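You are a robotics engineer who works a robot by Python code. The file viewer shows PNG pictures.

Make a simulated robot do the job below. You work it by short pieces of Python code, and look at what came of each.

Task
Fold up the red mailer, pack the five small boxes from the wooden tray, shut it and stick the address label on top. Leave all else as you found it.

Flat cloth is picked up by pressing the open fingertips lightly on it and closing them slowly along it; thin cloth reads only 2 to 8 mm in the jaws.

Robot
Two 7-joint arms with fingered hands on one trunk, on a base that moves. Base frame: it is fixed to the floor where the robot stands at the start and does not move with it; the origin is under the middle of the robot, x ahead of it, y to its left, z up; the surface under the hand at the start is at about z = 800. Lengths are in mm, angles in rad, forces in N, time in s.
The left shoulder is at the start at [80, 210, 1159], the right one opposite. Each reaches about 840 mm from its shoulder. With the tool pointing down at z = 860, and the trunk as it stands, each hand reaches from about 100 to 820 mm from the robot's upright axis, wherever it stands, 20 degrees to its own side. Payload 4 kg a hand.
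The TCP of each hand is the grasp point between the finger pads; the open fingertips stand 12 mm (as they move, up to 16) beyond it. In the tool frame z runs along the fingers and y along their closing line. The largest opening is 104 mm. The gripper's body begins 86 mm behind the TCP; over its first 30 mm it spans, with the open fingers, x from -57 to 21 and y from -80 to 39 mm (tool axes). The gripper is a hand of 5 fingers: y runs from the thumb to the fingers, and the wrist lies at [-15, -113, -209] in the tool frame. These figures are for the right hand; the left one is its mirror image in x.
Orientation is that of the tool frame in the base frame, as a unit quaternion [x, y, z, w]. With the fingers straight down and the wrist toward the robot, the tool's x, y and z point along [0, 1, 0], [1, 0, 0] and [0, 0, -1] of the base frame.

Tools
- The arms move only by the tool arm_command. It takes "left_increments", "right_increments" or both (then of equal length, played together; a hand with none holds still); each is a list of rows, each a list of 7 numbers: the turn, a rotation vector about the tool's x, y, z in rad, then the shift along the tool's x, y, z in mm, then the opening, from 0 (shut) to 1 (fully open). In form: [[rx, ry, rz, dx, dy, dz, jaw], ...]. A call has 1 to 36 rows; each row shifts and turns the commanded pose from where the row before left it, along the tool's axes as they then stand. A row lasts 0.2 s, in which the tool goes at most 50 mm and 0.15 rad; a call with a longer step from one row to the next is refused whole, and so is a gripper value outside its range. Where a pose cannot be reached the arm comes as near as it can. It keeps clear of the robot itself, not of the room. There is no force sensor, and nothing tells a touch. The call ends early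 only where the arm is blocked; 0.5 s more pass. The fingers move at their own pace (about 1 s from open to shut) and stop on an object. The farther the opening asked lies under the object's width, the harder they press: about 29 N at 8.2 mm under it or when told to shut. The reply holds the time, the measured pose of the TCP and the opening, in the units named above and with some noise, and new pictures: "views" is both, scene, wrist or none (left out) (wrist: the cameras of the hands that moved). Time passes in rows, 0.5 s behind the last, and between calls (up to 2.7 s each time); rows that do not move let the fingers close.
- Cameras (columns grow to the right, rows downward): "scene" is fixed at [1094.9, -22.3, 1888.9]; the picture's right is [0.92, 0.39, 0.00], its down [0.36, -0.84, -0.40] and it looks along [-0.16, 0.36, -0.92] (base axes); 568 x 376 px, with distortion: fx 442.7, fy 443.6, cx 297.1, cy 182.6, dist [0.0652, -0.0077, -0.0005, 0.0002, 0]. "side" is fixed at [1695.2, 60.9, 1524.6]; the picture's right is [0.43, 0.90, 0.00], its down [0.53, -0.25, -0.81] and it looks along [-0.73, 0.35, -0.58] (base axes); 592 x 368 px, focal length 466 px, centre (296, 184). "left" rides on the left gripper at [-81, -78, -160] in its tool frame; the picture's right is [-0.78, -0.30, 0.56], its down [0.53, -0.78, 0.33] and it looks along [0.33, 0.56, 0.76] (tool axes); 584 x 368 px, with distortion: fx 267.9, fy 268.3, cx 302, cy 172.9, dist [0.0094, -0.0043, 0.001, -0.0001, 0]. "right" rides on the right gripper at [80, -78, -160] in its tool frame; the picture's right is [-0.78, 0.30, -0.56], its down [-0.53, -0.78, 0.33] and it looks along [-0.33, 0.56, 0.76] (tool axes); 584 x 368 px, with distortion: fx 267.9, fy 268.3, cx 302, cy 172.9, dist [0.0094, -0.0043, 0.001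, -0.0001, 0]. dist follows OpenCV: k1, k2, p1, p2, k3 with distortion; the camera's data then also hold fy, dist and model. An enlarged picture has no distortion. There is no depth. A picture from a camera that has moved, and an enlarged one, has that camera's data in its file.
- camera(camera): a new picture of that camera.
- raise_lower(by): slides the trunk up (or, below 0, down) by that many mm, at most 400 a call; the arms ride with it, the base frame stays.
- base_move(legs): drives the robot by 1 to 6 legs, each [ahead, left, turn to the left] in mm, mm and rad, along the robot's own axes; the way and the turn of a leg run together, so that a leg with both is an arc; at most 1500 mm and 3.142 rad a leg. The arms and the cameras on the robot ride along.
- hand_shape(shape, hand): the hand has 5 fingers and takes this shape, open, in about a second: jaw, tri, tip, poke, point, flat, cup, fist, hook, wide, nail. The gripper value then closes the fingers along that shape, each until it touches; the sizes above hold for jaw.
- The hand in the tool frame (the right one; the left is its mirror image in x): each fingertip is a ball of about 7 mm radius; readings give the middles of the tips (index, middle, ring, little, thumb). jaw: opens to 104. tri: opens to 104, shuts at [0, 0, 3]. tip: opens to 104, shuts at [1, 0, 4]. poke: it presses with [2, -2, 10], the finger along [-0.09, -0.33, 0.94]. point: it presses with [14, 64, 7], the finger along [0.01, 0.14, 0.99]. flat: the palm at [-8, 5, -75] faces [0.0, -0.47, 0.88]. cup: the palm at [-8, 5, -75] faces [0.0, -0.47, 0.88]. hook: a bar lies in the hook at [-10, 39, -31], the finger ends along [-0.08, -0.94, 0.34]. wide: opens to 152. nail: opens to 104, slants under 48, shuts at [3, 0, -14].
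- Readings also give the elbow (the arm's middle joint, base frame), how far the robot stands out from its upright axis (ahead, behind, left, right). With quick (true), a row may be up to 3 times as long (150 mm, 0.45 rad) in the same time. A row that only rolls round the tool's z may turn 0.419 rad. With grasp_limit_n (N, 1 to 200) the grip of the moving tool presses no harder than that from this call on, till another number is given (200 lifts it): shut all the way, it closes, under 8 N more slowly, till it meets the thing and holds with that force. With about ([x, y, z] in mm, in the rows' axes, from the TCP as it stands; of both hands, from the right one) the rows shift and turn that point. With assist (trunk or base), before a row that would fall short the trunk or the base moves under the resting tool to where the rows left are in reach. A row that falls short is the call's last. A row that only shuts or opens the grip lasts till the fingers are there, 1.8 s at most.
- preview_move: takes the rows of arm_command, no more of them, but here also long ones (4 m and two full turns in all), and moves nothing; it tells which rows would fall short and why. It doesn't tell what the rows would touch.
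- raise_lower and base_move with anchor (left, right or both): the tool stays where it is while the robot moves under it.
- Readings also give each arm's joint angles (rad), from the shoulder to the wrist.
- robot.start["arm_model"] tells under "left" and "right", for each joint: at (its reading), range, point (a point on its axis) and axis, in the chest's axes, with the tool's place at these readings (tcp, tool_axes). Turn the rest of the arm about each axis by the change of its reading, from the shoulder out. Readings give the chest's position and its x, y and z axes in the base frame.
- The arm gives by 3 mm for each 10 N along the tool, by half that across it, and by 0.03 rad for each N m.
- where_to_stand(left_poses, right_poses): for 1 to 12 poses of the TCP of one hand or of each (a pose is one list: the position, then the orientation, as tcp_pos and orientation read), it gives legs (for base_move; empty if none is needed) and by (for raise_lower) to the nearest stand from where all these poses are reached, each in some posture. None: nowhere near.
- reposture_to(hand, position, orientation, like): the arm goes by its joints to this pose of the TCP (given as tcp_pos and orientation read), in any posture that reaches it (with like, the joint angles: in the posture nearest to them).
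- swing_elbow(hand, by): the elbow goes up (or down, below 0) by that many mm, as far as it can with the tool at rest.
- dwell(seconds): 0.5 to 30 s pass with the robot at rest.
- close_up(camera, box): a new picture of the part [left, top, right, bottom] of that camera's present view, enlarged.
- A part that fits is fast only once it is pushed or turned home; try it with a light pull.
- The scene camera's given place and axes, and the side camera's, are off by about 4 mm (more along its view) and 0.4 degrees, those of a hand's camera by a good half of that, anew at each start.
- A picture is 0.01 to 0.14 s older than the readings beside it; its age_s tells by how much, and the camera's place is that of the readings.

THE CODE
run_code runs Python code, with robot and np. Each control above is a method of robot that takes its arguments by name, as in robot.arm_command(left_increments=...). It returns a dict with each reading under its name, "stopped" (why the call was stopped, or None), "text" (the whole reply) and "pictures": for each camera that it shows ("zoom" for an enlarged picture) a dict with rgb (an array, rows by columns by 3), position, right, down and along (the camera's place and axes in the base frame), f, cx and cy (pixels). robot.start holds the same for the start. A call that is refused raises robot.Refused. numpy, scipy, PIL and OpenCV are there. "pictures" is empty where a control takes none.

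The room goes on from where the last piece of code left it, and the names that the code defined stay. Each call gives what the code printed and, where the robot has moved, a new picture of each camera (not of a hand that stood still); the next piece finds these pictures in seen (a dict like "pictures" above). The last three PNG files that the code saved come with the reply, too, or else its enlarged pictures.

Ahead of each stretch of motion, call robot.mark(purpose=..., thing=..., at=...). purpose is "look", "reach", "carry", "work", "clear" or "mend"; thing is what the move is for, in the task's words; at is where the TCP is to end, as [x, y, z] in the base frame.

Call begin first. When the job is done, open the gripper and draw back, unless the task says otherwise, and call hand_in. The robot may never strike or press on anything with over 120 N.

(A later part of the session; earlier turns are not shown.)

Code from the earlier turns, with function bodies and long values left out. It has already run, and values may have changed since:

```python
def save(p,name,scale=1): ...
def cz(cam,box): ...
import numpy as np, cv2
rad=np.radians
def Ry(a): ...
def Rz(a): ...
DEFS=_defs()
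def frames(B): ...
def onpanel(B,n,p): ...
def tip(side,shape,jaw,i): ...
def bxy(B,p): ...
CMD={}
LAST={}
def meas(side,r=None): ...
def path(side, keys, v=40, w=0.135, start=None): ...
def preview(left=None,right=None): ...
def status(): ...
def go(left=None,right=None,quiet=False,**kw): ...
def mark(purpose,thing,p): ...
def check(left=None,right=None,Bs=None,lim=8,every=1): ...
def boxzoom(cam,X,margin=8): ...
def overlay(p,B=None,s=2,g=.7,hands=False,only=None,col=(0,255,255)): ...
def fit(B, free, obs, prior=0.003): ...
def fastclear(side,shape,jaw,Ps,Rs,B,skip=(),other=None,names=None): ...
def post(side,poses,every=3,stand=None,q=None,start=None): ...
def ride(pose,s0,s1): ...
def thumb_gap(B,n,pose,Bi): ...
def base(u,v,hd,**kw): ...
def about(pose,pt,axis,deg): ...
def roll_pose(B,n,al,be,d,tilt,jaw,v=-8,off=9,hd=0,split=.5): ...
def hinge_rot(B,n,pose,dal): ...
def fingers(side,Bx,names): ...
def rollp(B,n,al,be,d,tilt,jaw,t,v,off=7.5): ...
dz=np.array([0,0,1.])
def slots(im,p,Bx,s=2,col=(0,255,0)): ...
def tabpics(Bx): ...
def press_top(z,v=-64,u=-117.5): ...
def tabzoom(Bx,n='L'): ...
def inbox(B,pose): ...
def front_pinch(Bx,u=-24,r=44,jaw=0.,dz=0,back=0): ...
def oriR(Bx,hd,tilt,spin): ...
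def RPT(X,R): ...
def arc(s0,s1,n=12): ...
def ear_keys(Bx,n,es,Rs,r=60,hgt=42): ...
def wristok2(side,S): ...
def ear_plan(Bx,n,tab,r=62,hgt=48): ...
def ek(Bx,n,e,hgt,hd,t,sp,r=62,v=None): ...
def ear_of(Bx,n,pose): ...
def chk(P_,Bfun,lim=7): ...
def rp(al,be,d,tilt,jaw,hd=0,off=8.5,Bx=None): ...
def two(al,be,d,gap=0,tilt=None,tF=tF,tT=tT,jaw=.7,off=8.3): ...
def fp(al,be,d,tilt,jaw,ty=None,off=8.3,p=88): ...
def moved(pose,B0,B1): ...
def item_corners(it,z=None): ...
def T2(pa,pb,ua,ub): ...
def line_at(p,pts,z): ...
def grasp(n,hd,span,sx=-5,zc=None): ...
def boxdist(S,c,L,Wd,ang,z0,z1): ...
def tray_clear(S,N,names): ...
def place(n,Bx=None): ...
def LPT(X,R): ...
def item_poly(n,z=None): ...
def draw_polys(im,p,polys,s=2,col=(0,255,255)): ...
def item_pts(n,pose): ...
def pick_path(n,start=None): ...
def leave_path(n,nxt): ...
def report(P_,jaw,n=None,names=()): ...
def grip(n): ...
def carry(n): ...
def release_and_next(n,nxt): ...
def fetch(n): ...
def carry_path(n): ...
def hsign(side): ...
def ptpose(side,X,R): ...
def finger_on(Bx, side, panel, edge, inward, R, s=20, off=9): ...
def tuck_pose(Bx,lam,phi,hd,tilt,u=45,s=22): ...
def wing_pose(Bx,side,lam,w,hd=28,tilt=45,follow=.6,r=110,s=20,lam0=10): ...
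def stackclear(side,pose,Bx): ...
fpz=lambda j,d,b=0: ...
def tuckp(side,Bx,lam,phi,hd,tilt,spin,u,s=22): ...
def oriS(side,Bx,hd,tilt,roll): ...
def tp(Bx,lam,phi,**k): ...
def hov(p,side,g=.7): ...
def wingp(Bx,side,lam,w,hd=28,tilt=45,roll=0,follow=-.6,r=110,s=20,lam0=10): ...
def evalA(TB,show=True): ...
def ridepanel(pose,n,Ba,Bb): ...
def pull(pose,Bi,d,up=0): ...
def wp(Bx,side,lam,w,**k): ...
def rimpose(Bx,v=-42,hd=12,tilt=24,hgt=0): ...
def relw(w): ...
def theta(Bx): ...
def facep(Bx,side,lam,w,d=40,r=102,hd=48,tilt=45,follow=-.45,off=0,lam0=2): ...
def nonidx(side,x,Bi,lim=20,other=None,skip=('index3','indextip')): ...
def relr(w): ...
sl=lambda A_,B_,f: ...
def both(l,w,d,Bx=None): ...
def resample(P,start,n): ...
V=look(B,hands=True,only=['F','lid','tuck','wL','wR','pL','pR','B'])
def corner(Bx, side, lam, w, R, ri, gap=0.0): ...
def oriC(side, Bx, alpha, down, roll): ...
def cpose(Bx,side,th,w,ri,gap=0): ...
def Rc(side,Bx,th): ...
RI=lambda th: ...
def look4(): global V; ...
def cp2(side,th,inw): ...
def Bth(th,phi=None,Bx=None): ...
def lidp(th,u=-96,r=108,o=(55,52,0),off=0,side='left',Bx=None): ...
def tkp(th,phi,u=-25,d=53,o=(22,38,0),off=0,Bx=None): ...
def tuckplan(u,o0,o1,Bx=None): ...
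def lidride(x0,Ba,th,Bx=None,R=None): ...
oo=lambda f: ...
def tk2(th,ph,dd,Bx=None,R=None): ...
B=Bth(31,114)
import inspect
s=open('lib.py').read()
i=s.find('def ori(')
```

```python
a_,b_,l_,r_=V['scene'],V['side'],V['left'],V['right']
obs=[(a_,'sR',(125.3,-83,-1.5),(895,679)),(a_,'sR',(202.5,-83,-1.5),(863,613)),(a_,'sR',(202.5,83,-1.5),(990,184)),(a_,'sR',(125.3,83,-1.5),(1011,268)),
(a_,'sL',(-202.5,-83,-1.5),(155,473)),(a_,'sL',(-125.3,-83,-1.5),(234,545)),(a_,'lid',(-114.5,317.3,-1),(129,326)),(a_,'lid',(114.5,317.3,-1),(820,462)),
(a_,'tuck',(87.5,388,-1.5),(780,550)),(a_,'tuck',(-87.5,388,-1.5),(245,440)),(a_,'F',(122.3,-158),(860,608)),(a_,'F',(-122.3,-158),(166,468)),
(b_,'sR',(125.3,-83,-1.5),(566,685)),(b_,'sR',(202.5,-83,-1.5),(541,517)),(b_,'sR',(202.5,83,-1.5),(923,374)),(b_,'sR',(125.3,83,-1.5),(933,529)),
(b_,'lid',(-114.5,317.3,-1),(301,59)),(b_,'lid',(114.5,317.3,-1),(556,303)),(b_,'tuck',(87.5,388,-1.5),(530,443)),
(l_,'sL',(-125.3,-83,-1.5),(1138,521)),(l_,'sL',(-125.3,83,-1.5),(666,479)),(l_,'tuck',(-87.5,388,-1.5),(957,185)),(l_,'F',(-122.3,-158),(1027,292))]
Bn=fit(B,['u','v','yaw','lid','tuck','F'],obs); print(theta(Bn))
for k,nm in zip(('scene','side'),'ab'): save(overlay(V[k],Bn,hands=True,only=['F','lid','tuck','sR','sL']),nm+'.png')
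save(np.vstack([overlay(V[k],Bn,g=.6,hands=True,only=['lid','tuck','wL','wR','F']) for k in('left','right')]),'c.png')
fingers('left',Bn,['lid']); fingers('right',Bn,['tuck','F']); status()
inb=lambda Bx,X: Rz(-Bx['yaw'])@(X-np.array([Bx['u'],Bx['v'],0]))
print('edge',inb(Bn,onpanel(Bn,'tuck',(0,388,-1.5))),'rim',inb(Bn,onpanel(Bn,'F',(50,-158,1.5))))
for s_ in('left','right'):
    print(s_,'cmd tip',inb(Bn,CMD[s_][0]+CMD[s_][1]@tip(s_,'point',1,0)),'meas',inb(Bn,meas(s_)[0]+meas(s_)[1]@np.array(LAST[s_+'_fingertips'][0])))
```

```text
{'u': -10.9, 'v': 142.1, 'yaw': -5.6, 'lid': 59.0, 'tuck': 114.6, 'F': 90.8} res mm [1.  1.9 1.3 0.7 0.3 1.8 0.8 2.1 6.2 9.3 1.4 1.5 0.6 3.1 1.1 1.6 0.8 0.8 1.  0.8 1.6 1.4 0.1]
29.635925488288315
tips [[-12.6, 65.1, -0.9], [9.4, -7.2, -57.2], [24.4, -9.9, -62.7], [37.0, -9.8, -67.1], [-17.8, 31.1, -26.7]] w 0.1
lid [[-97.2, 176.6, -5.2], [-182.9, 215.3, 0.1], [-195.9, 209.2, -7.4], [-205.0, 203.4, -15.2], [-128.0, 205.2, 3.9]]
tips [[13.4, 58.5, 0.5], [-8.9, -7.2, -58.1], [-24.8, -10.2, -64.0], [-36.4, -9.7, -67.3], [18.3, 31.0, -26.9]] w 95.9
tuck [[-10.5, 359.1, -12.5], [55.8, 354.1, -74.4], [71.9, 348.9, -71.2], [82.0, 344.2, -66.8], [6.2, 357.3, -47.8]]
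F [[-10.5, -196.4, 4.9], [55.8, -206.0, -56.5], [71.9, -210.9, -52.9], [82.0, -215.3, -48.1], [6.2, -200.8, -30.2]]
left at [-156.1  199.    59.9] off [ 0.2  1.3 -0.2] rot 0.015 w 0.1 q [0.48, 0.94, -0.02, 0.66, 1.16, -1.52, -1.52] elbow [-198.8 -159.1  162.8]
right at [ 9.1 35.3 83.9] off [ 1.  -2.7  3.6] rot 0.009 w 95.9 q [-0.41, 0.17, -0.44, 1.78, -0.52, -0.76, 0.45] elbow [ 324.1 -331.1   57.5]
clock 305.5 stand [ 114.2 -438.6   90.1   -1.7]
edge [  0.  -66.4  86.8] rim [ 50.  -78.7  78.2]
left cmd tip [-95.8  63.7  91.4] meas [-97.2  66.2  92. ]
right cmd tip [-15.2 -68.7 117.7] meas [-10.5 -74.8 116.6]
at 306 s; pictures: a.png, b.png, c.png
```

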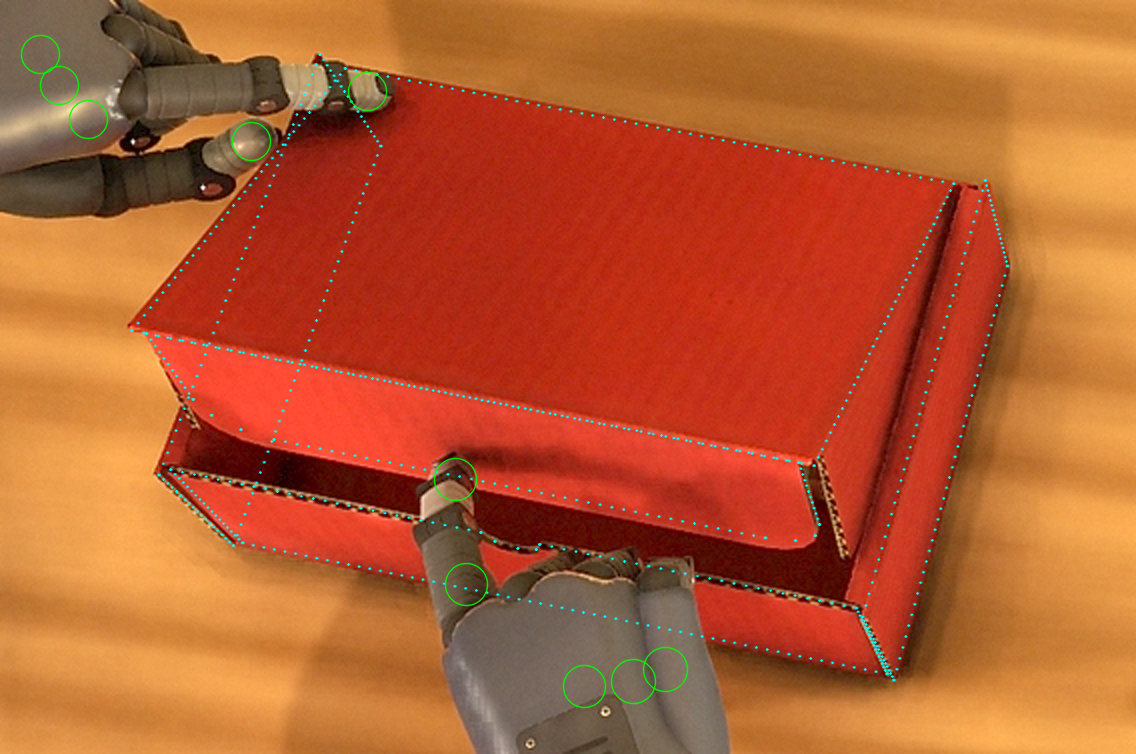

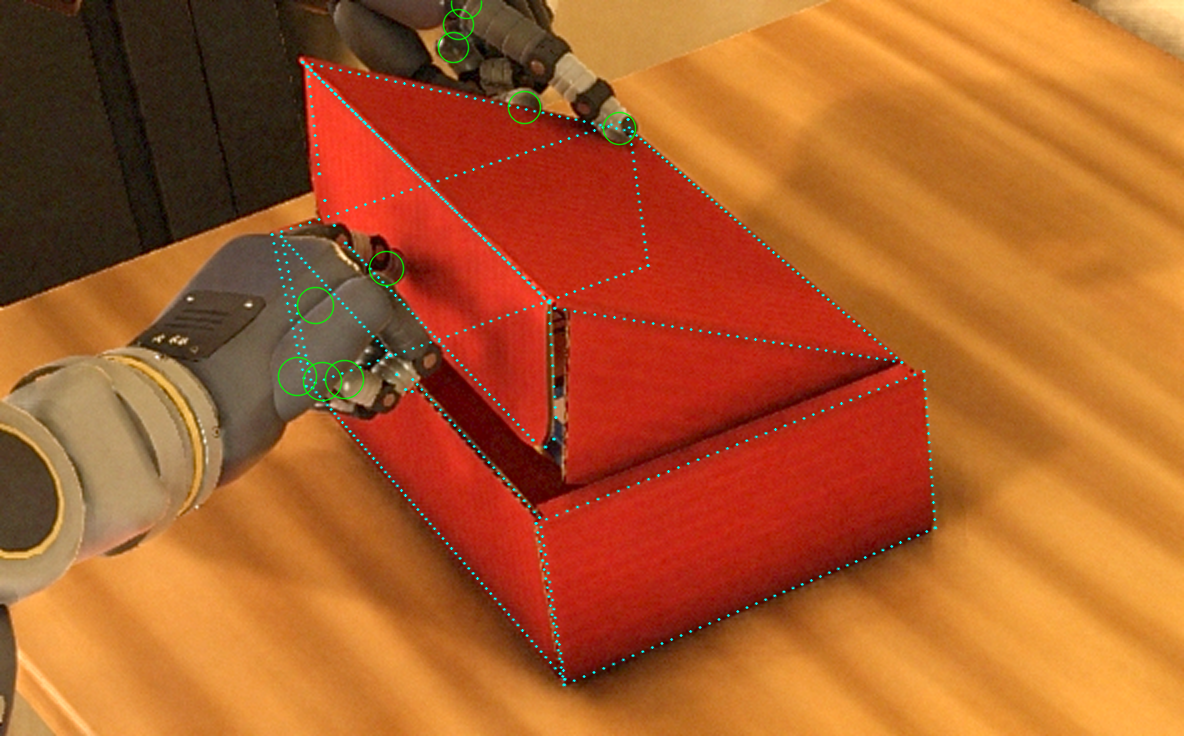

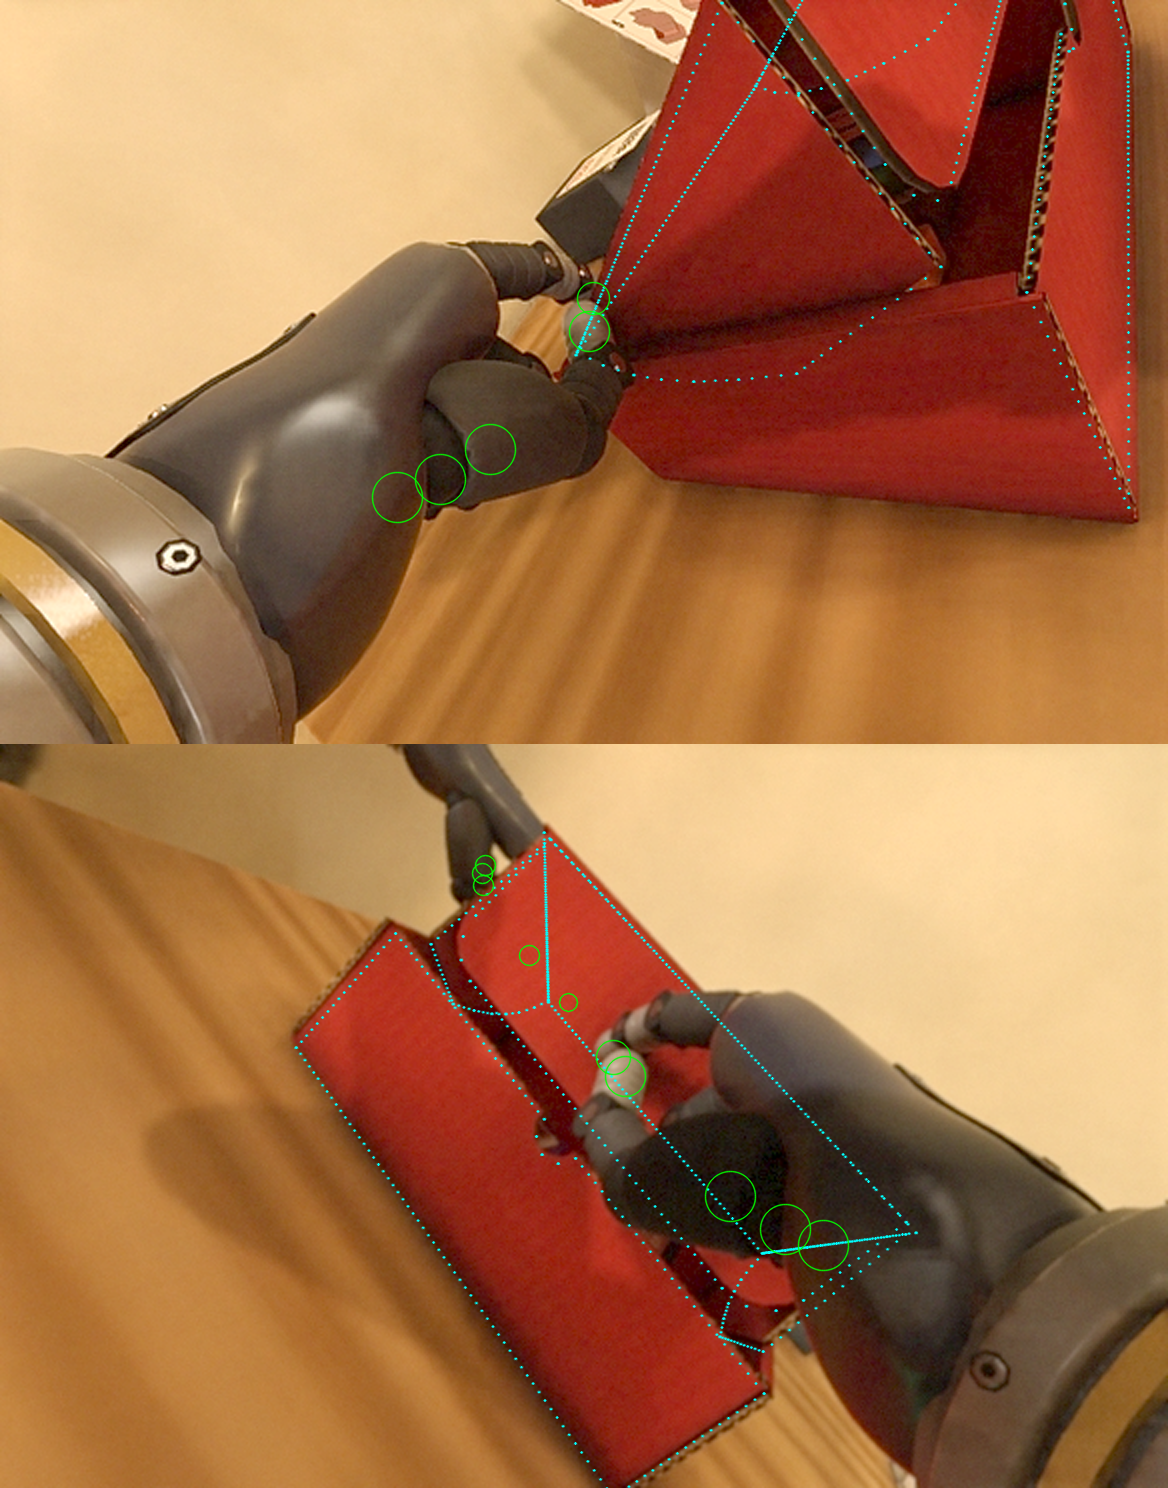

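```python
B0=dict(Bn); B=Bth(theta(Bn),Bn['tuck']); th0=theta(B); ph0=B['tuck']
def cmdtip(s): return CMD[s][0]+CMD[s][1]@tip(s,'point',1,0)
Rt,tt=frames(B)['tuck']; locR=Rt.T@(cmdtip('right')-tt); print(locR)
Rl,tl=frames(B)['lid']; locL=Rl.T@(cmdtip('left')-tl); print(locL)
RL0=CMD['left'][1]; RR0=CMD['right'][1]
Lp=[];Rp=[];Bs=[]
n=8
for i in range(1,n+1):
    f=i/n; th=th0+(20.5-th0)*f; ph=ph0+(111-ph0)*f; Bi=Bth(th,ph); Bs.append(Bi)
    Rp.append(RPT(onpanel(Bi,'tuck',locR),RR0))
    g=min(1,f*2)
    Lp.append(LPT(onpanel(Bi,'lid',locL)-dz*3.5*g,Rz(B['yaw'])@Ry(13*g*0.5+13*f*0.5)@Rz(-B['yaw'])@RL0))
    print(round(th,1),inb(Bi,onpanel(Bi,'tuck',(0,388,-1.5))),inb(Bi,Rp[-1][0]+RR0@tip('right','point',1,0)),'thumbL',inb(Bi,Lp[-1][0]+Lp[-1][1]@np.array(LAST['left_fingertips'][4])),nonidx('left',Lp[-1],Bi,12),nonidx('right',Rp[-1],Bi,12))
print('thumb now',inb(B,meas('left')[0]+meas('left')[1]@np.array(LAST['left_fingertips'][4])))
preview(Lp,Rp); post('left',Lp,4)
```

```text
[-15.2 357.4  -6.5]
[-95.8 178.4  -3.4]
28.5 [ -0.  -67.1  83.9] [-15.2 -69.8 114.8] thumbL [-127.3   35.5   98.5] {'lid': (3.5, 'index2'), 'eBL': (10.7, 'thumb2'), 'sL': (4.1, 'thumb2'), 'pL': (4.1, 'thumb2'), 'iL': (9.6, 'thumb3'), 'wL': (4.4, 'thumbtip')} {'tuck': (9.2, 'index2')}
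27.4 [ -0.  -67.7  81.1] [-15.2 -70.8 111.9] thumbL [-126.9   35.2   98.6] {'lid': (3.3, 'index2'), 'eBL': (11.3, 'thumb2'), 'sL': (4.6, 'thumb2'), 'pL': (4.6, 'thumb2'), 'iL': (9.9, 'thumb3'), 'wL': (4.0, 'thumbtip')} {'tuck': (9.1, 'index2')}
26.2 [ -0.  -68.3  78.2] [-15.2 -71.7 109. ] thumbL [-126.5   35.    98.7] {'lid': (3.0, 'index2'), 'eBL': (11.9, 'thumb2'), 'sL': (5.0, 'thumb2'), 'pL': (5.0, 'thumb2'), 'iL': (10.1, 'thumb3'), 'wL': (3.6, 'thumbtip')} {'tuck': (8.9, 'index2')}
25.1 [  0.  -68.8  75.3] [-15.2 -72.6 106. ] thumbL [-126.    34.8   98.8] {'lid': (2.6, 'index2'), 'sL': (5.3, 'thumb2'), 'pL': (5.3, 'thumb2'), 'iL': (10.3, 'thumb3'), 'wL': (3.1, 'thumbtip')} {'tuck': (8.8, 'index2')}
23.9 [  0.  -69.3  72.3] [-15.2 -73.4 103.1] thumbL [-125.8   34.5   98.9] {'lid': (2.9, 'index2'), 'sL': (5.5, 'thumb2'), 'pL': (5.5, 'thumb2'), 'iL': (10.4, 'thumb3'), 'wL': (2.9, 'thumbtip')} {'tuck': (8.6, 'index2')}
22.8 [  0.  -69.7  69.4] [-15.2 -74.2 100.1] thumbL [-125.6   34.3   99. ] {'lid': (2.8, 'thumbtip'), 'sL': (5.6, 'thumb2'), 'pL': (5.6, 'thumb2'), 'iL': (10.5, 'thumb3'), 'wL': (2.8, 'thumbtip')} {'tuck': (8.5, 'index2')}
21.6 [  0.  -70.   66.4] [-15.2 -74.9  97. ] thumbL [-125.5   34.1   99. ] {'lid': (2.8, 'thumbtip'), 'sL': (5.7, 'thumb2'), 'pL': (5.7, 'thumb2'), 'iL': (10.6, 'thumb3'), 'wL': (2.8, 'thumbtip')} {'tuck': (8.3, 'index2')}
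20.5 [  0.  -70.3  63.5] [-15.2 -75.6  94. ] thumbL [-125.3   33.9   99.1] {'lid': (2.9, 'thumbtip'), 'sL': (5.8, 'thumb2'), 'pL': (5.8, 'thumb2'), 'iL': (10.6, 'thumb3'), 'wL': (2.9, 'thumbtip')} {'tuck': (8.1, 'index2')}
thumb now [-128.    36.8   98.3]
8 rows: every row is in reach
  left 0 [0.48, 0.92, -0.04, 0.71, 1.13, -1.51, -1.5] elbow [-200. -160.  162.] wrist [-330.  109.  200.] err 0.0
  left 4 [0.48, 0.9, -0.1, 0.83, 1.04, -1.5, -1.46] elbow [-199. -164.  157.] wrist [-313.  106.  226.] err 0.0
  left 7 [0.47, 0.9, -0.11, 0.87, 1.02, -1.5, -1.44] elbow [-198. -165.  156.] wrist [-307.  105.  233.] err 0.0
at 306 s; pictures: scene, side
```

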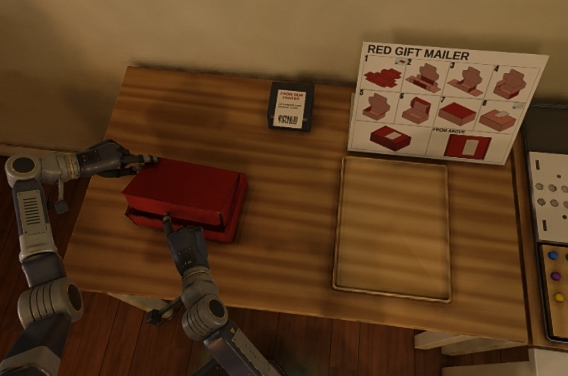

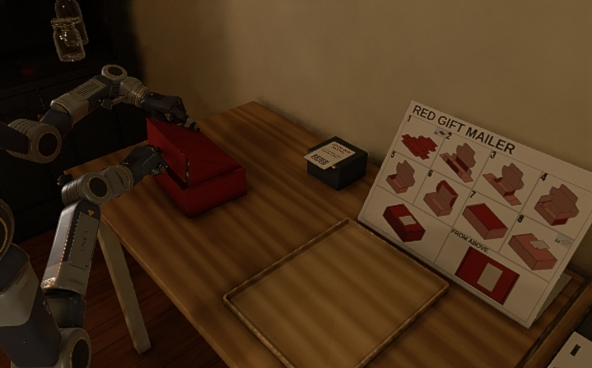

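```python
mark('work','red mailer: guide the tuck in behind the front wall',Rp[-1][0])
go(Lp,Rp); B=Bs[-1]; look4(); fingers('left',B,['lid']); fingers('right',B,['tuck'])
```

```text
left at [-159.1  198.    71.6] off [3.  1.5 4.6] rot 0.029 w 0.1 q [0.48, 0.9, -0.1, 0.88, 1.03, -1.5, -1.44] elbow [-194.9 -165.8  159.1]
right at [ 8.6 29.2 58.6] off [ 1.2 -2.   2. ] rot 0.01 w 95.9 q [-0.42, 0.12, -0.44, 1.74, -0.6, -0.7, 0.52] elbow [ 327.  -342.6   56.7]
clock 307.7 stand [ 114.2 -438.6   90.1   -1.9]
tips [[-13.8, 62.9, 1.0], [9.4, -7.2, -57.2], [24.4, -9.9, -62.7], [37.0, -9.8, -67.1], [-17.8, 31.1, -26.7]] w 0.1
lid [[-95.2, 177.1, -4.5], [-175.1, 222.3, -24.8], [-187.0, 216.1, -33.7], [-195.2, 209.9, -42.2], [-123.1, 208.6, -8.9]]
tips [[14.2, 61.6, -0.6], [-8.9, -7.2, -58.1], [-24.8, -10.2, -64.0], [-36.4, -9.7, -67.3], [18.3, 31.0, -26.9]] w 95.9
tuck [[-12.5, 357.6, -11.0], [55.8, 349.1, -73.0], [71.9, 344.2, -69.4], [82.0, 339.9, -64.4], [6.2, 355.0, -47.0]]
at 308 s; pictures: scene, right, left, side, a.png, b.png, c.png
```

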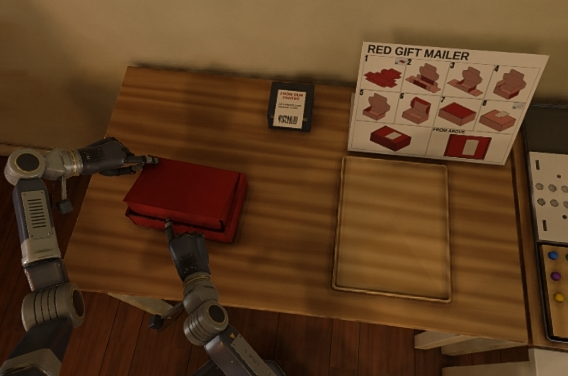

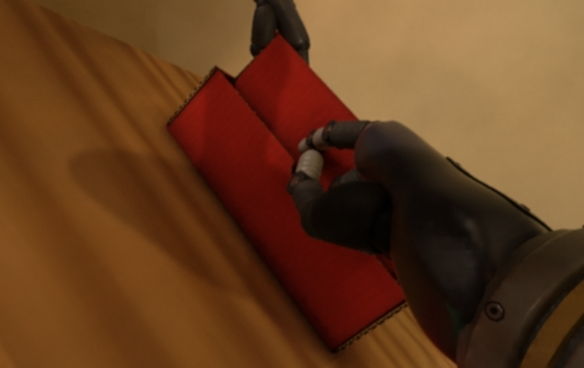

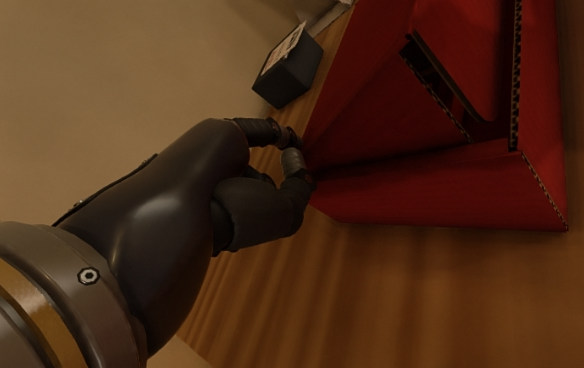

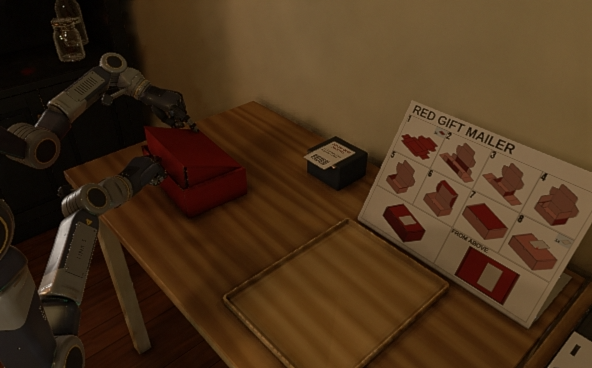

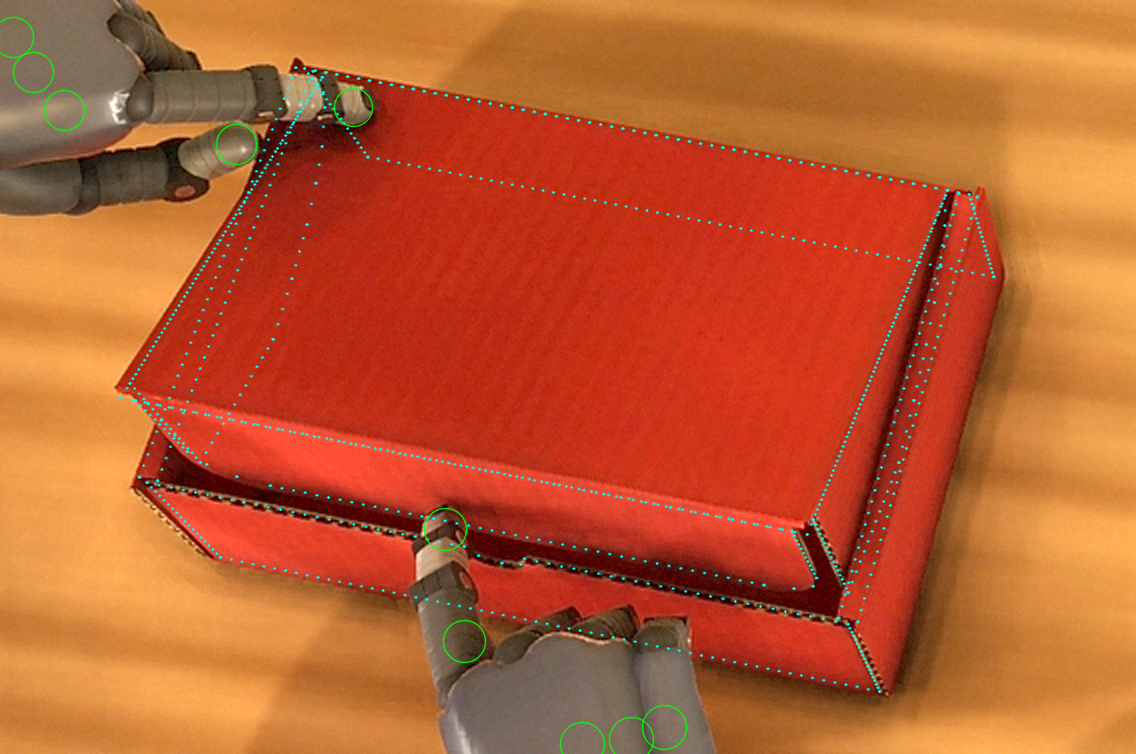

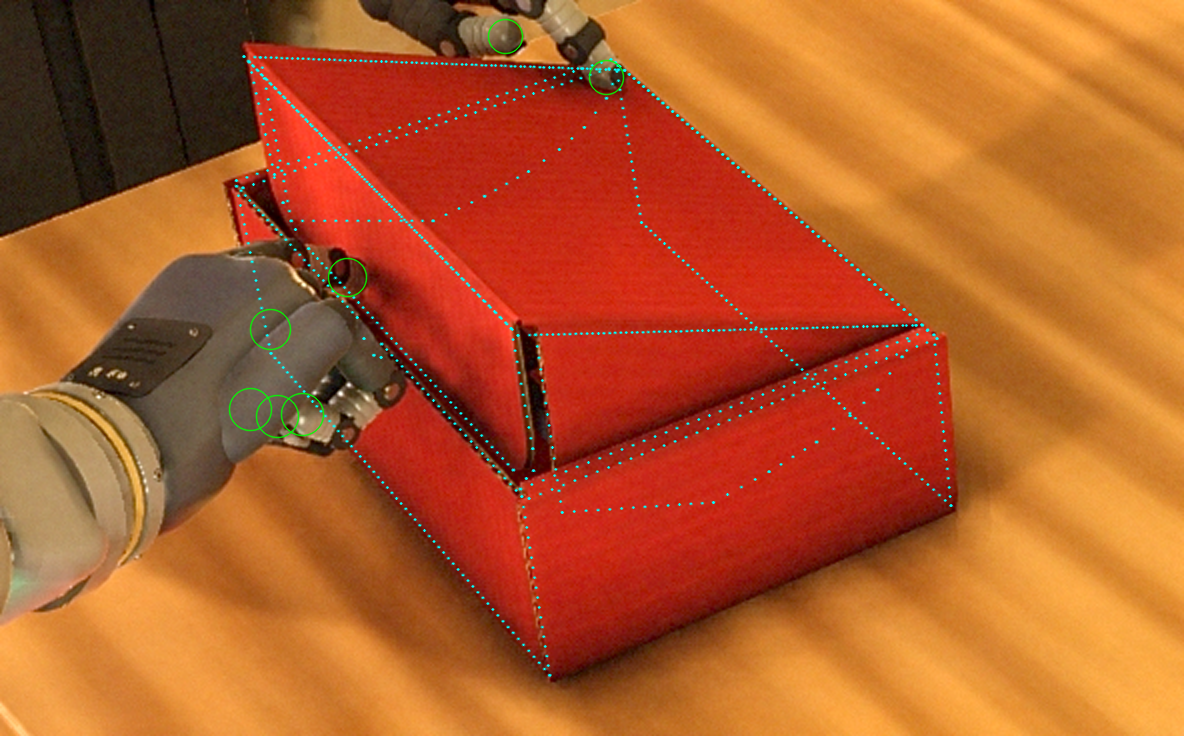

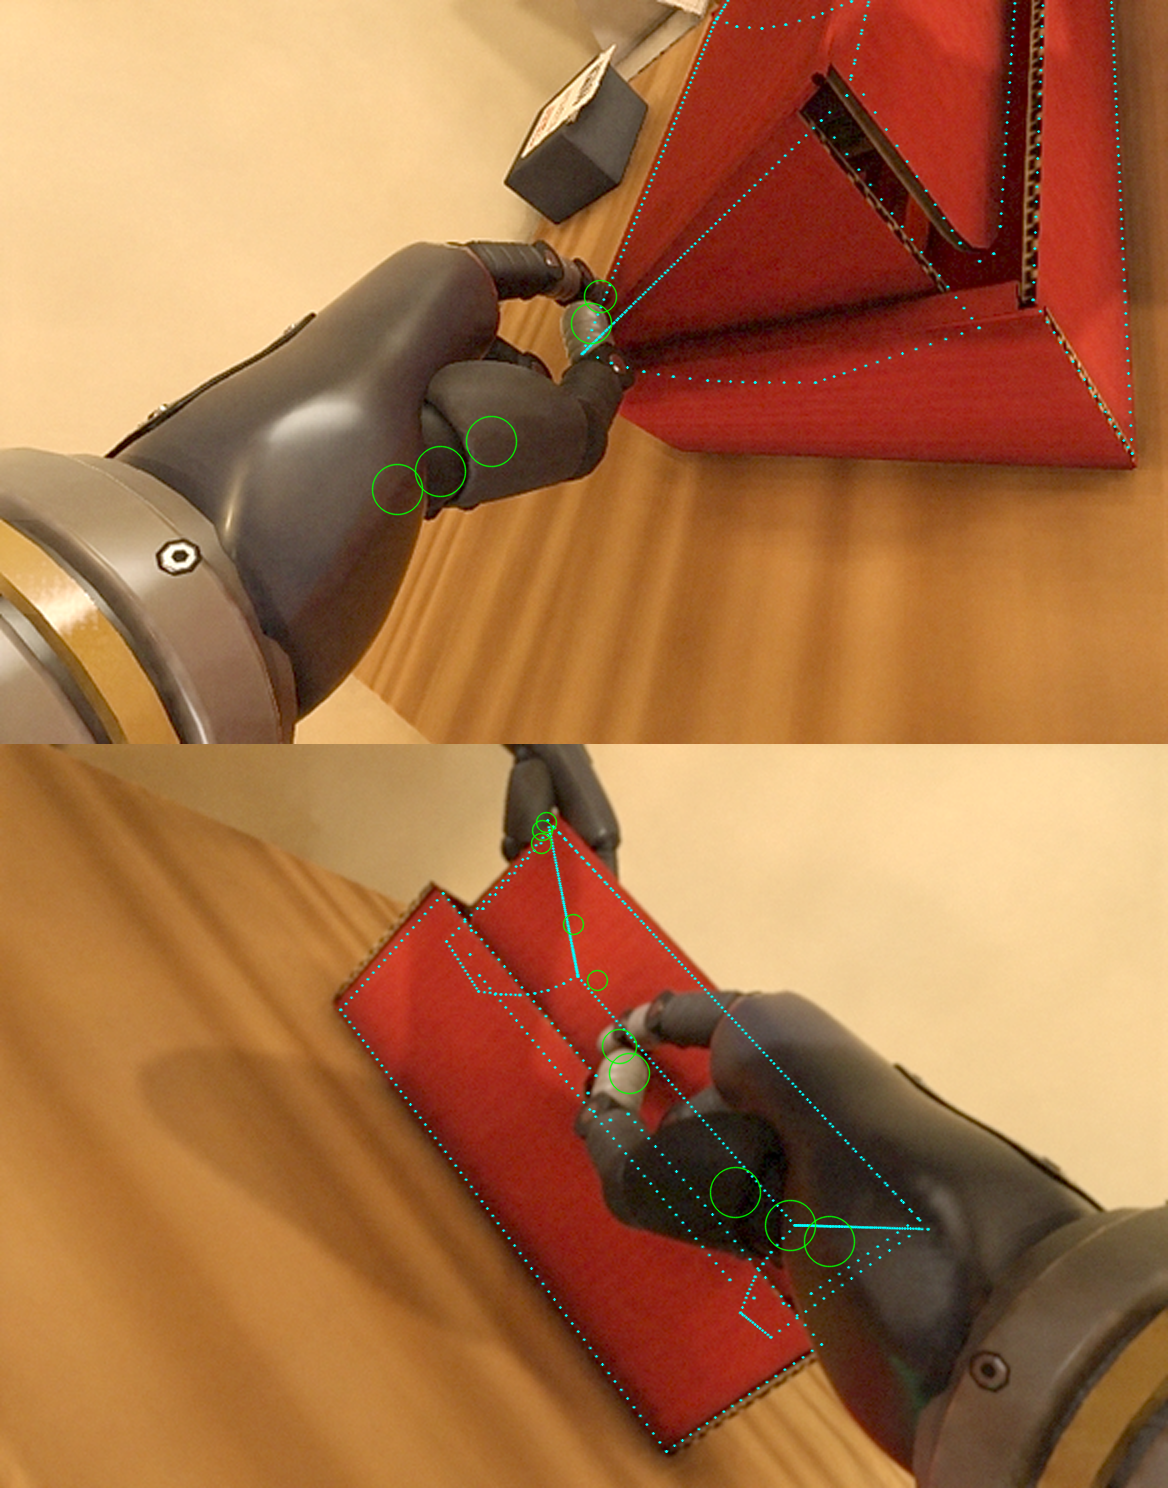

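```python
B=Bth(21.8,111)
def phi_wall(th):  # tuck edge leaning on the front wall
    return th+90+np.degrees(np.arcsin((-78+ (159*np.cos(rad(th))-79.5))/70.7))
o1=(22,42,0); o2=(22,52,0)
for o in [(22,40,0),(22,46,0),(22,52,0),(22,58,0)]:
    for th in (21.8,0):
        x=lidp(th,-12,146,o,0,'right'); print(o,th,nonidx('right',x,Bth(th,phi_wall(th)),14))
T0=cmdtip('right'); back=Rz(B['yaw'])@np.array([0,-1,0.])
k1=RPT(T0+back*17+dz*10,RR0)
k2=RPT(bxy(B,(-13,-92,146)),sl(RR0,oriC('right',B,*o2),.5))
k3=lidp(21.8,-12,149,o2,9,'right')
k4=lidp(21.8,-12,146,o2,0,'right')
Ra=path('right',[k1+(14,),k2+(24,),k3+(16,),k4+(8,)])
ths=[19,15.5,12,8.5,5.5,3,1,-.5,-1.2]
Rb=[lidp(t,-12,146,o2,0,'right') for t in ths]
check(None,Ra,B,10)
preview(None,Ra+Rb); post('right',Ra+Rb,4)
```

```text
(22, 40, 0) 21.8 {'lid': (5.5, 'index2'), 'tuck': (5.5, 'index2')}
(22, 40, 0) 0 {'F': (11.4, 'index2'), 'lid': (10.7, 'index2'), 'tuck': (10.7, 'index2')}
(22, 46, 0) 21.8 {'lid': (7.1, 'index2'), 'tuck': (7.1, 'index2')}
(22, 46, 0) 0 {'F': (12.8, 'index2'), 'lid': (12.1, 'index2'), 'tuck': (12.2, 'index2')}
(22, 52, 0) 21.8 {'lid': (8.6, 'index2'), 'tuck': (8.6, 'index2')}
(22, 52, 0) 0 {'lid': (13.3, 'index2'), 'tuck': (13.5, 'index2')}
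(22, 58, 0) 21.8 {'lid': (10.1, 'index2'), 'tuck': (10.1, 'index2')}
(22, 58, 0) 0 {}
4 right [  1.6  33.1 116. ] {'lid': (5.3, 'indextip'), 'tuck': (5.3, 'indextip')}
5 right [  1.4  41.4 116.2] {'lid': (8.5, 'indextip')}
6 right [  1.4  40.9 107.3] {'lid': (-0.0, 'indextip'), 'tuck': (5.4, 'index3')}
16 rows: every row is in reach
  right 0 [-0.44, 0.09, -0.45, 1.78, -0.63, -0.73, 0.55] elbow [ 329. -347.   57.] wrist [ 109. -172.  163.] err 0.0
  right 4 [-0.52, 0.34, -0.44, 1.8, -0.57, -1.14, 0.65] elbow [ 292. -285.   68.] wrist [  78. -158.  237.] err 0.0
  right 8 [-0.53, 0.31, -0.44, 1.75, -0.61, -1.11, 0.73] elbow [ 295. -291.   66.] wrist [  72. -156.  217.] err 0.0
  right 12 [-0.53, 0.25, -0.45, 1.7, -0.67, -1.04, 0.8] elbow [ 305. -307.   62.] wrist [  72. -162.  186.] err 0.0
  right 15 [-0.53, 0.23, -0.45, 1.68, -0.69, -1.01, 0.83] elbow [ 307. -311.   61.] wrist [  72. -163.  175.] err 0.0
at 308 s; pictures: scene, side
```

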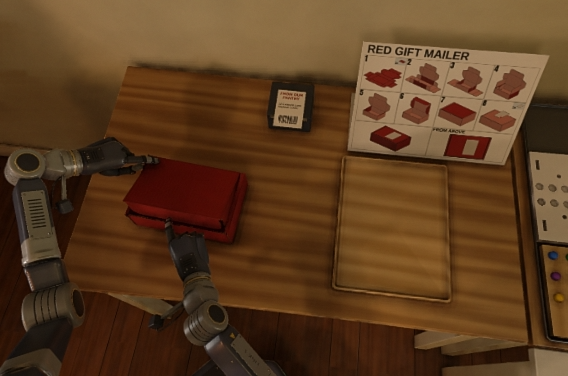

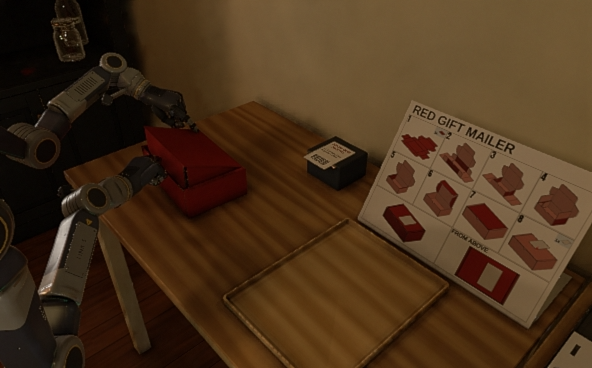

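```python
k2=RPT(bxy(B,(-13,-95,150)),sl(RR0,oriC('right',B,*o2),.6))
k3=lidp(21.8,-12,148,o2,11,'right')
Ra=path('right',[k1+(14,),k2+(24,),k3+(14,)])
check(None,Ra,B,10)
mark('reach','red mailer: lid front edge',Ra[-1][0]); go(None,Ra); look4()
```

```text
5 right [  1.2  23.2 117.9] {'lid': (6.4, 'indextip'), 'tuck': (6.4, 'indextip')}
left at [-159.9  197.3   72.4] off [2.2 0.8 5.4] rot 0.03 w 0.1 q [0.48, 0.9, -0.1, 0.88, 1.03, -1.51, -1.44] elbow [-194.9 -165.8  159.1]
right at [  1.5  42.5 121.2] off [-0.1 -0.6  2.9] rot 0.006 w 0.0 q [-0.53, 0.39, -0.43, 1.77, -0.55, -1.18, 0.66] elbow [ 288.8 -273.1   72.9]
clock 309.5 stand [ 114.2 -438.6   90.1   -1.9]
at 309 s; pictures: scene, right, side, a.png, b.png, c.png
```

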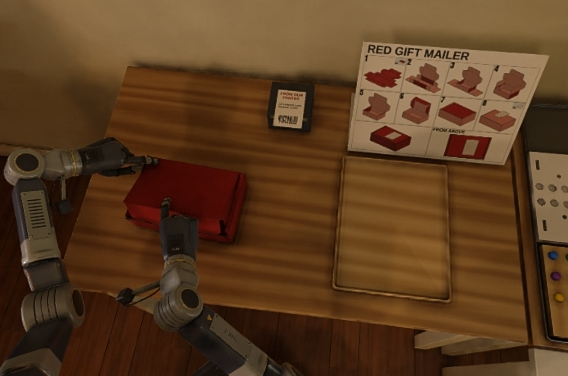

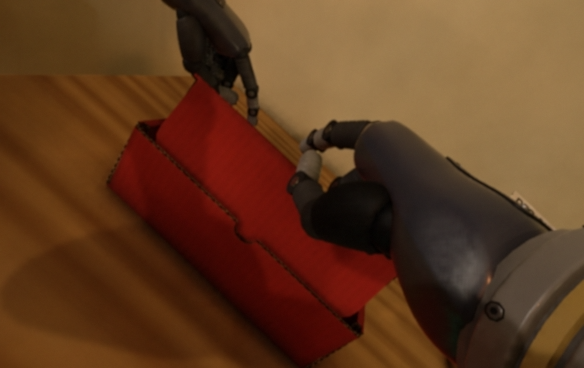

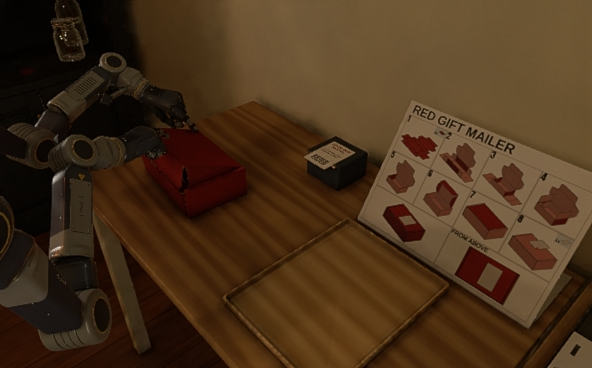

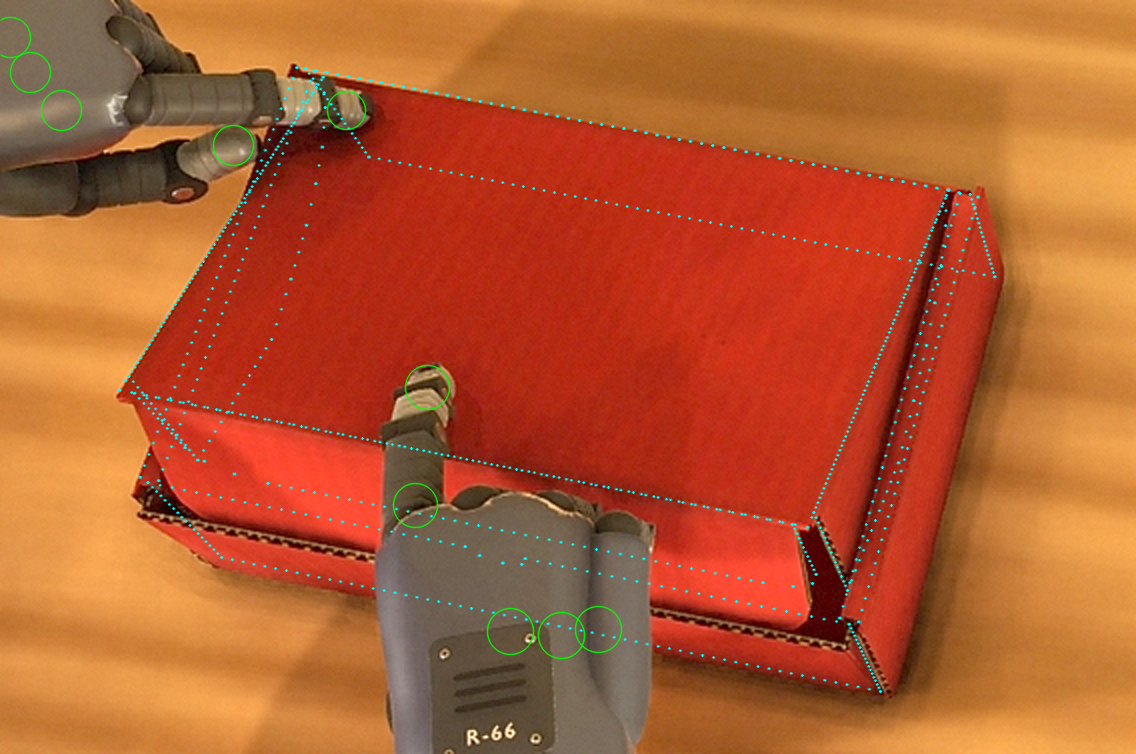

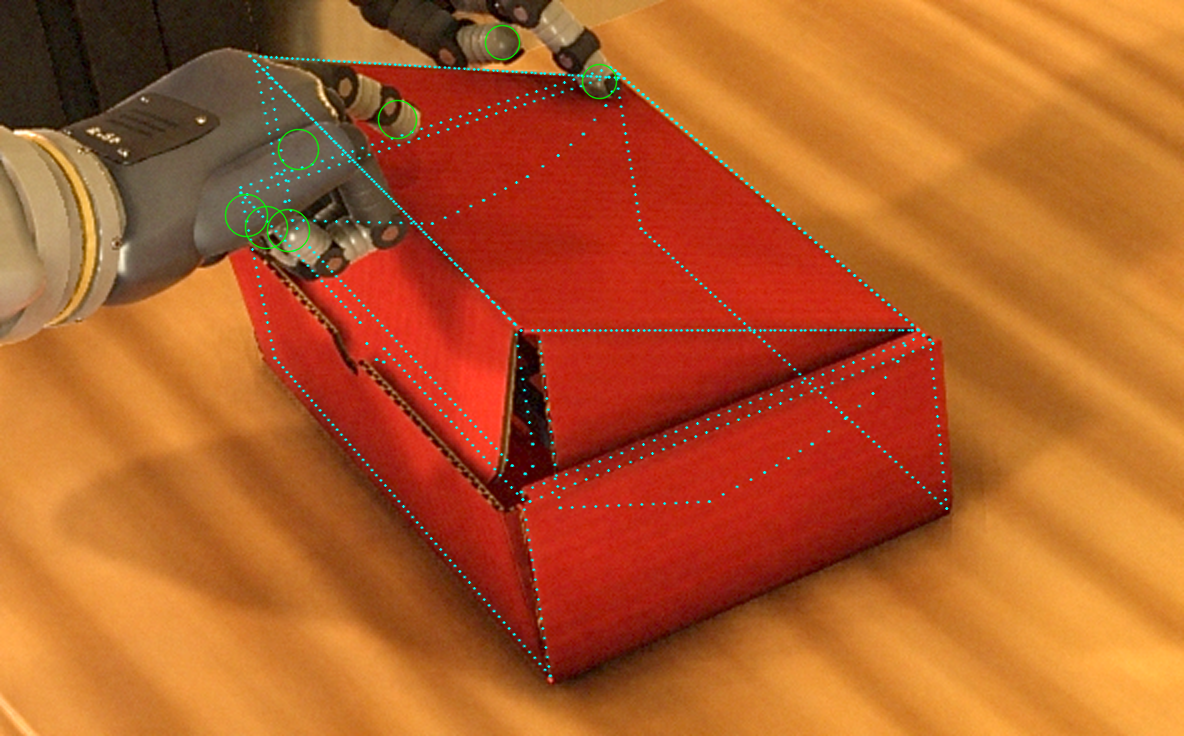

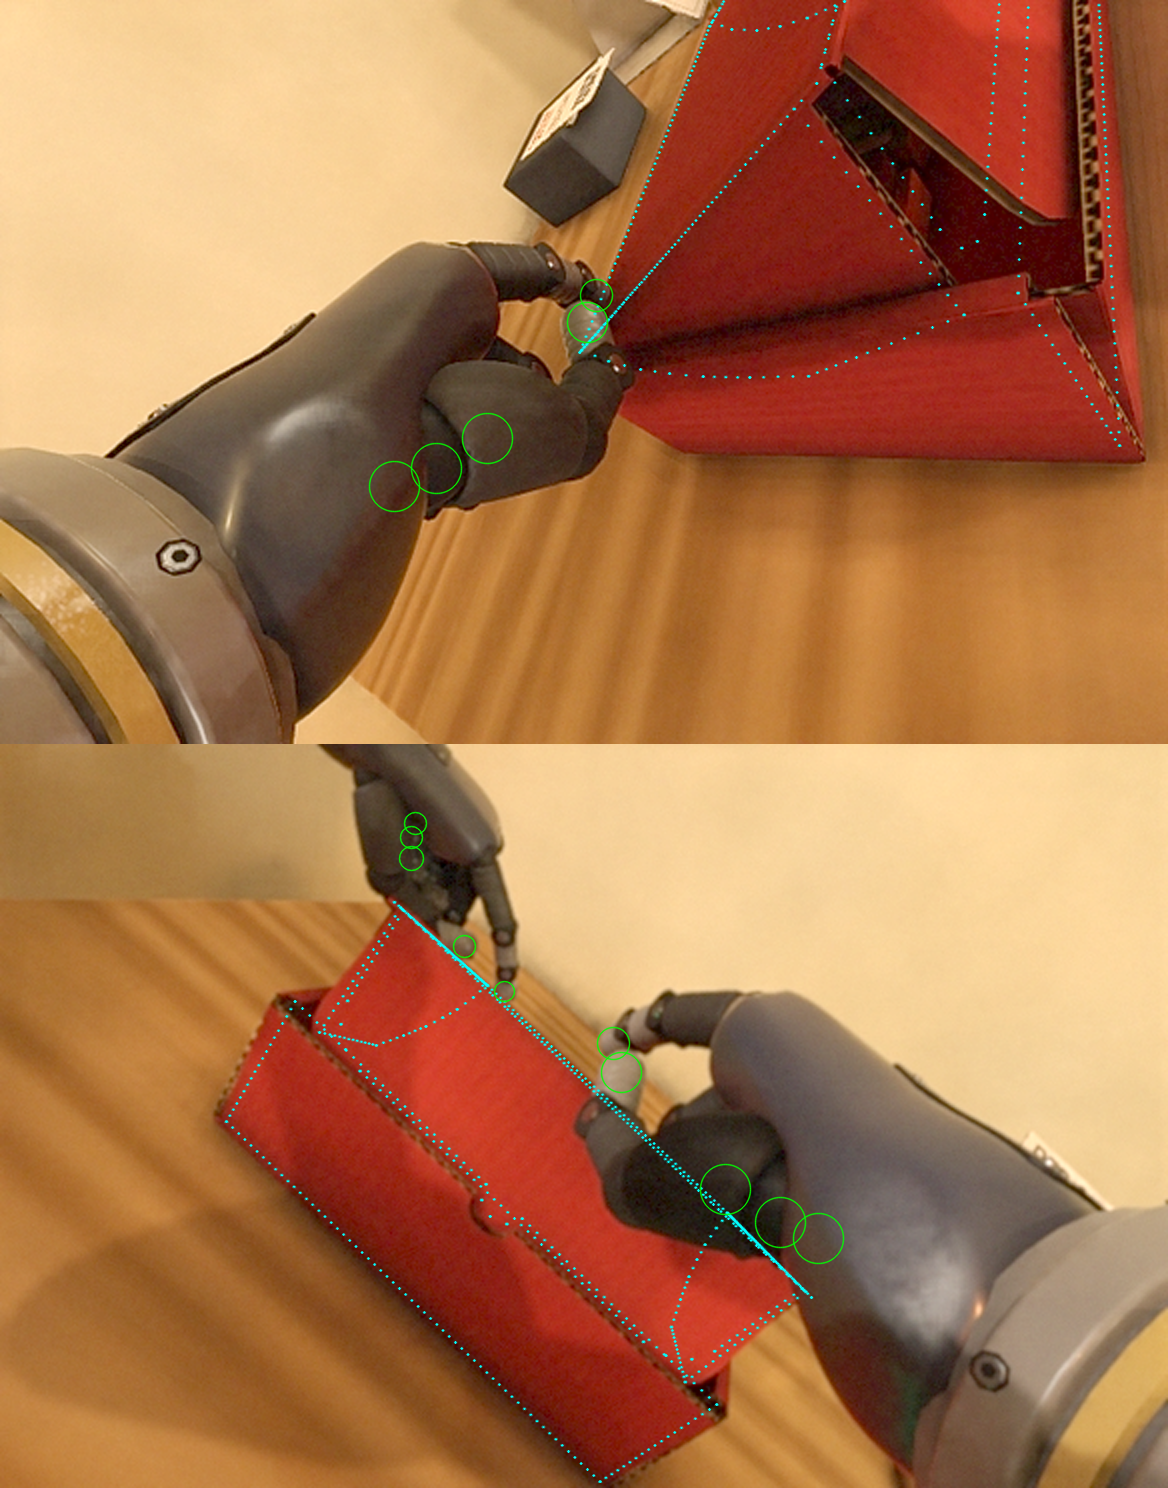

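```python
a_,b_,l_,r_=V['scene'],V['side'],V['left'],V['right']
obs=[(a_,'sR',(125.3,-83,-1.5),(891,697)),(a_,'sR',(202.5,83,-1.5),(983,187)),(a_,'sR',(125.3,83,-1.5),(1004,279)),(a_,'sL',(-202.5,-83,-1.5),(132,494)),(a_,'sL',(-202.5,83,-1.5),(293,64)),
(a_,'lid',(-114.5,317.3,-1),(118,398)),(a_,'F',(122.3,-158),(849,647)),(a_,'F',(-122.3,-158),(141,511)),
(b_,'sR',(125.3,-83,-1.5),(553,684)),(b_,'sR',(202.5,-83,-1.5),(524,504)),(b_,'sR',(202.5,83,-1.5),(941,341)),(b_,'sR',(125.3,83,-1.5),(953,512)),(b_,'lid',(114.5,317.3,-1),(520,330)),(b_,'F',(122.3,-158),(503,510)),(b_,'tuck',(109.5,366,0),(503,452)),
(l_,'sL',(-125.3,-83,-1.5),(1145,460)),(l_,'sL',(-125.3,83,-1.5),(683,451)),(l_,'F',(-122.3,-158),(1096,285)),(l_,'tuck',(-109.5,366,0),(993,190))]
Bn=fit(dict(B,F=83,tuck=95),['u','v','yaw','lid','tuck','F'],obs); print(theta(Bn))
print('edge',inb(Bn,onpanel(Bn,'tuck',(0,388,-1.5))),'rim',inb(Bn,onpanel(Bn,'F',(50,-158,1.5))))
for n,par,a,b,poly in DEFS:
    if n in ('eFR',): print(n,par,a,b,poly)
Bold=B; B0=dict(Bn); B=Bth(theta(Bn),Bn['tuck']); th0=theta(B)
Rl,tl=frames(B)['lid']; locL=Rl.T@(cmdtip('left')-tl); print(locL); RL0=CMD['left'][1]
ths=[th0,18.5,15,11.5,8,5,2.5,.7,-.6,-1.2]
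Rb=[lidp(th0,-12,147,o2,2,'right')]+[lidp(t,-12,146,o2,0,'right') for t in ths[1:]]
Lb=[LPT(onpanel(Bth(t),'lid',locL),Rz(B['yaw'])@Ry(9*(th0-t)/(th0+1.2))@Rz(-B['yaw'])@RL0) for t in ths]
for t,l,r in list(zip(ths,Lb,Rb))[::3]: print(t,nonidx('left',l,Bth(t),10),nonidx('right',r,Bth(t,t+89),14))
preview(Lb,Rb)
```

```text
{'u': -10.9, 'v': 140.4, 'yaw': -5.0, 'lid': 66.7, 'tuck': 99.7, 'F': 85.0} res mm [1.2 0.3 1.6 0.6 0.6 1.  1.2 0.8 0.8 2.  0.5 0.7 1.1 0.5 0.9 0.6 0.7 2.3 3.3]
22.004006900822006
edge [ -0.  -84.4  69.3] rim [ 50.  -86.5  78. ]
eFR F (122.3, 0) (0, -1) [(122.3, -84.5), (195.5, -84.5), (199.5, -88.5), (199.5, -141), (175, -152.5), (122.3, -156)]
[-95.3 174.7  -0.6]
22.004006900822006 {'lid': (2.6, 'thumbtip'), 'sL': (5.7, 'thumb2'), 'pL': (5.7, 'thumb2'), 'wL': (2.6, 'thumbtip')} {'lid': (10.7, 'index2'), 'tuck': (10.7, 'index2')}
11.5 {'lid': (6.1, 'thumbtip'), 'sL': (5.4, 'thumb3'), 'pL': (5.4, 'thumb3'), 'wL': (6.1, 'thumbtip')} {'lid': (11.0, 'index2'), 'tuck': (11.0, 'index2')}
2.5 {'lid': (7.7, 'index2'), 'sL': (4.9, 'thumb3'), 'pL': (4.9, 'thumb3'), 'iL': (9.2, 'thumb3')} {'lid': (12.9, 'index2'), 'tuck': (13.0, 'index2')}
-1.2 {'lid': (8.1, 'index2'), 'sL': (4.7, 'thumb3'), 'pL': (4.7, 'thumb3'), 'iL': (8.8, 'thumb3')} {'F': (10.4, 'ring1'), 'lid': (13.5, 'index2'), 'tuck': (13.8, 'index2')}
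10 rows: every row is in reach
at 309 s; pictures: scene, side
```

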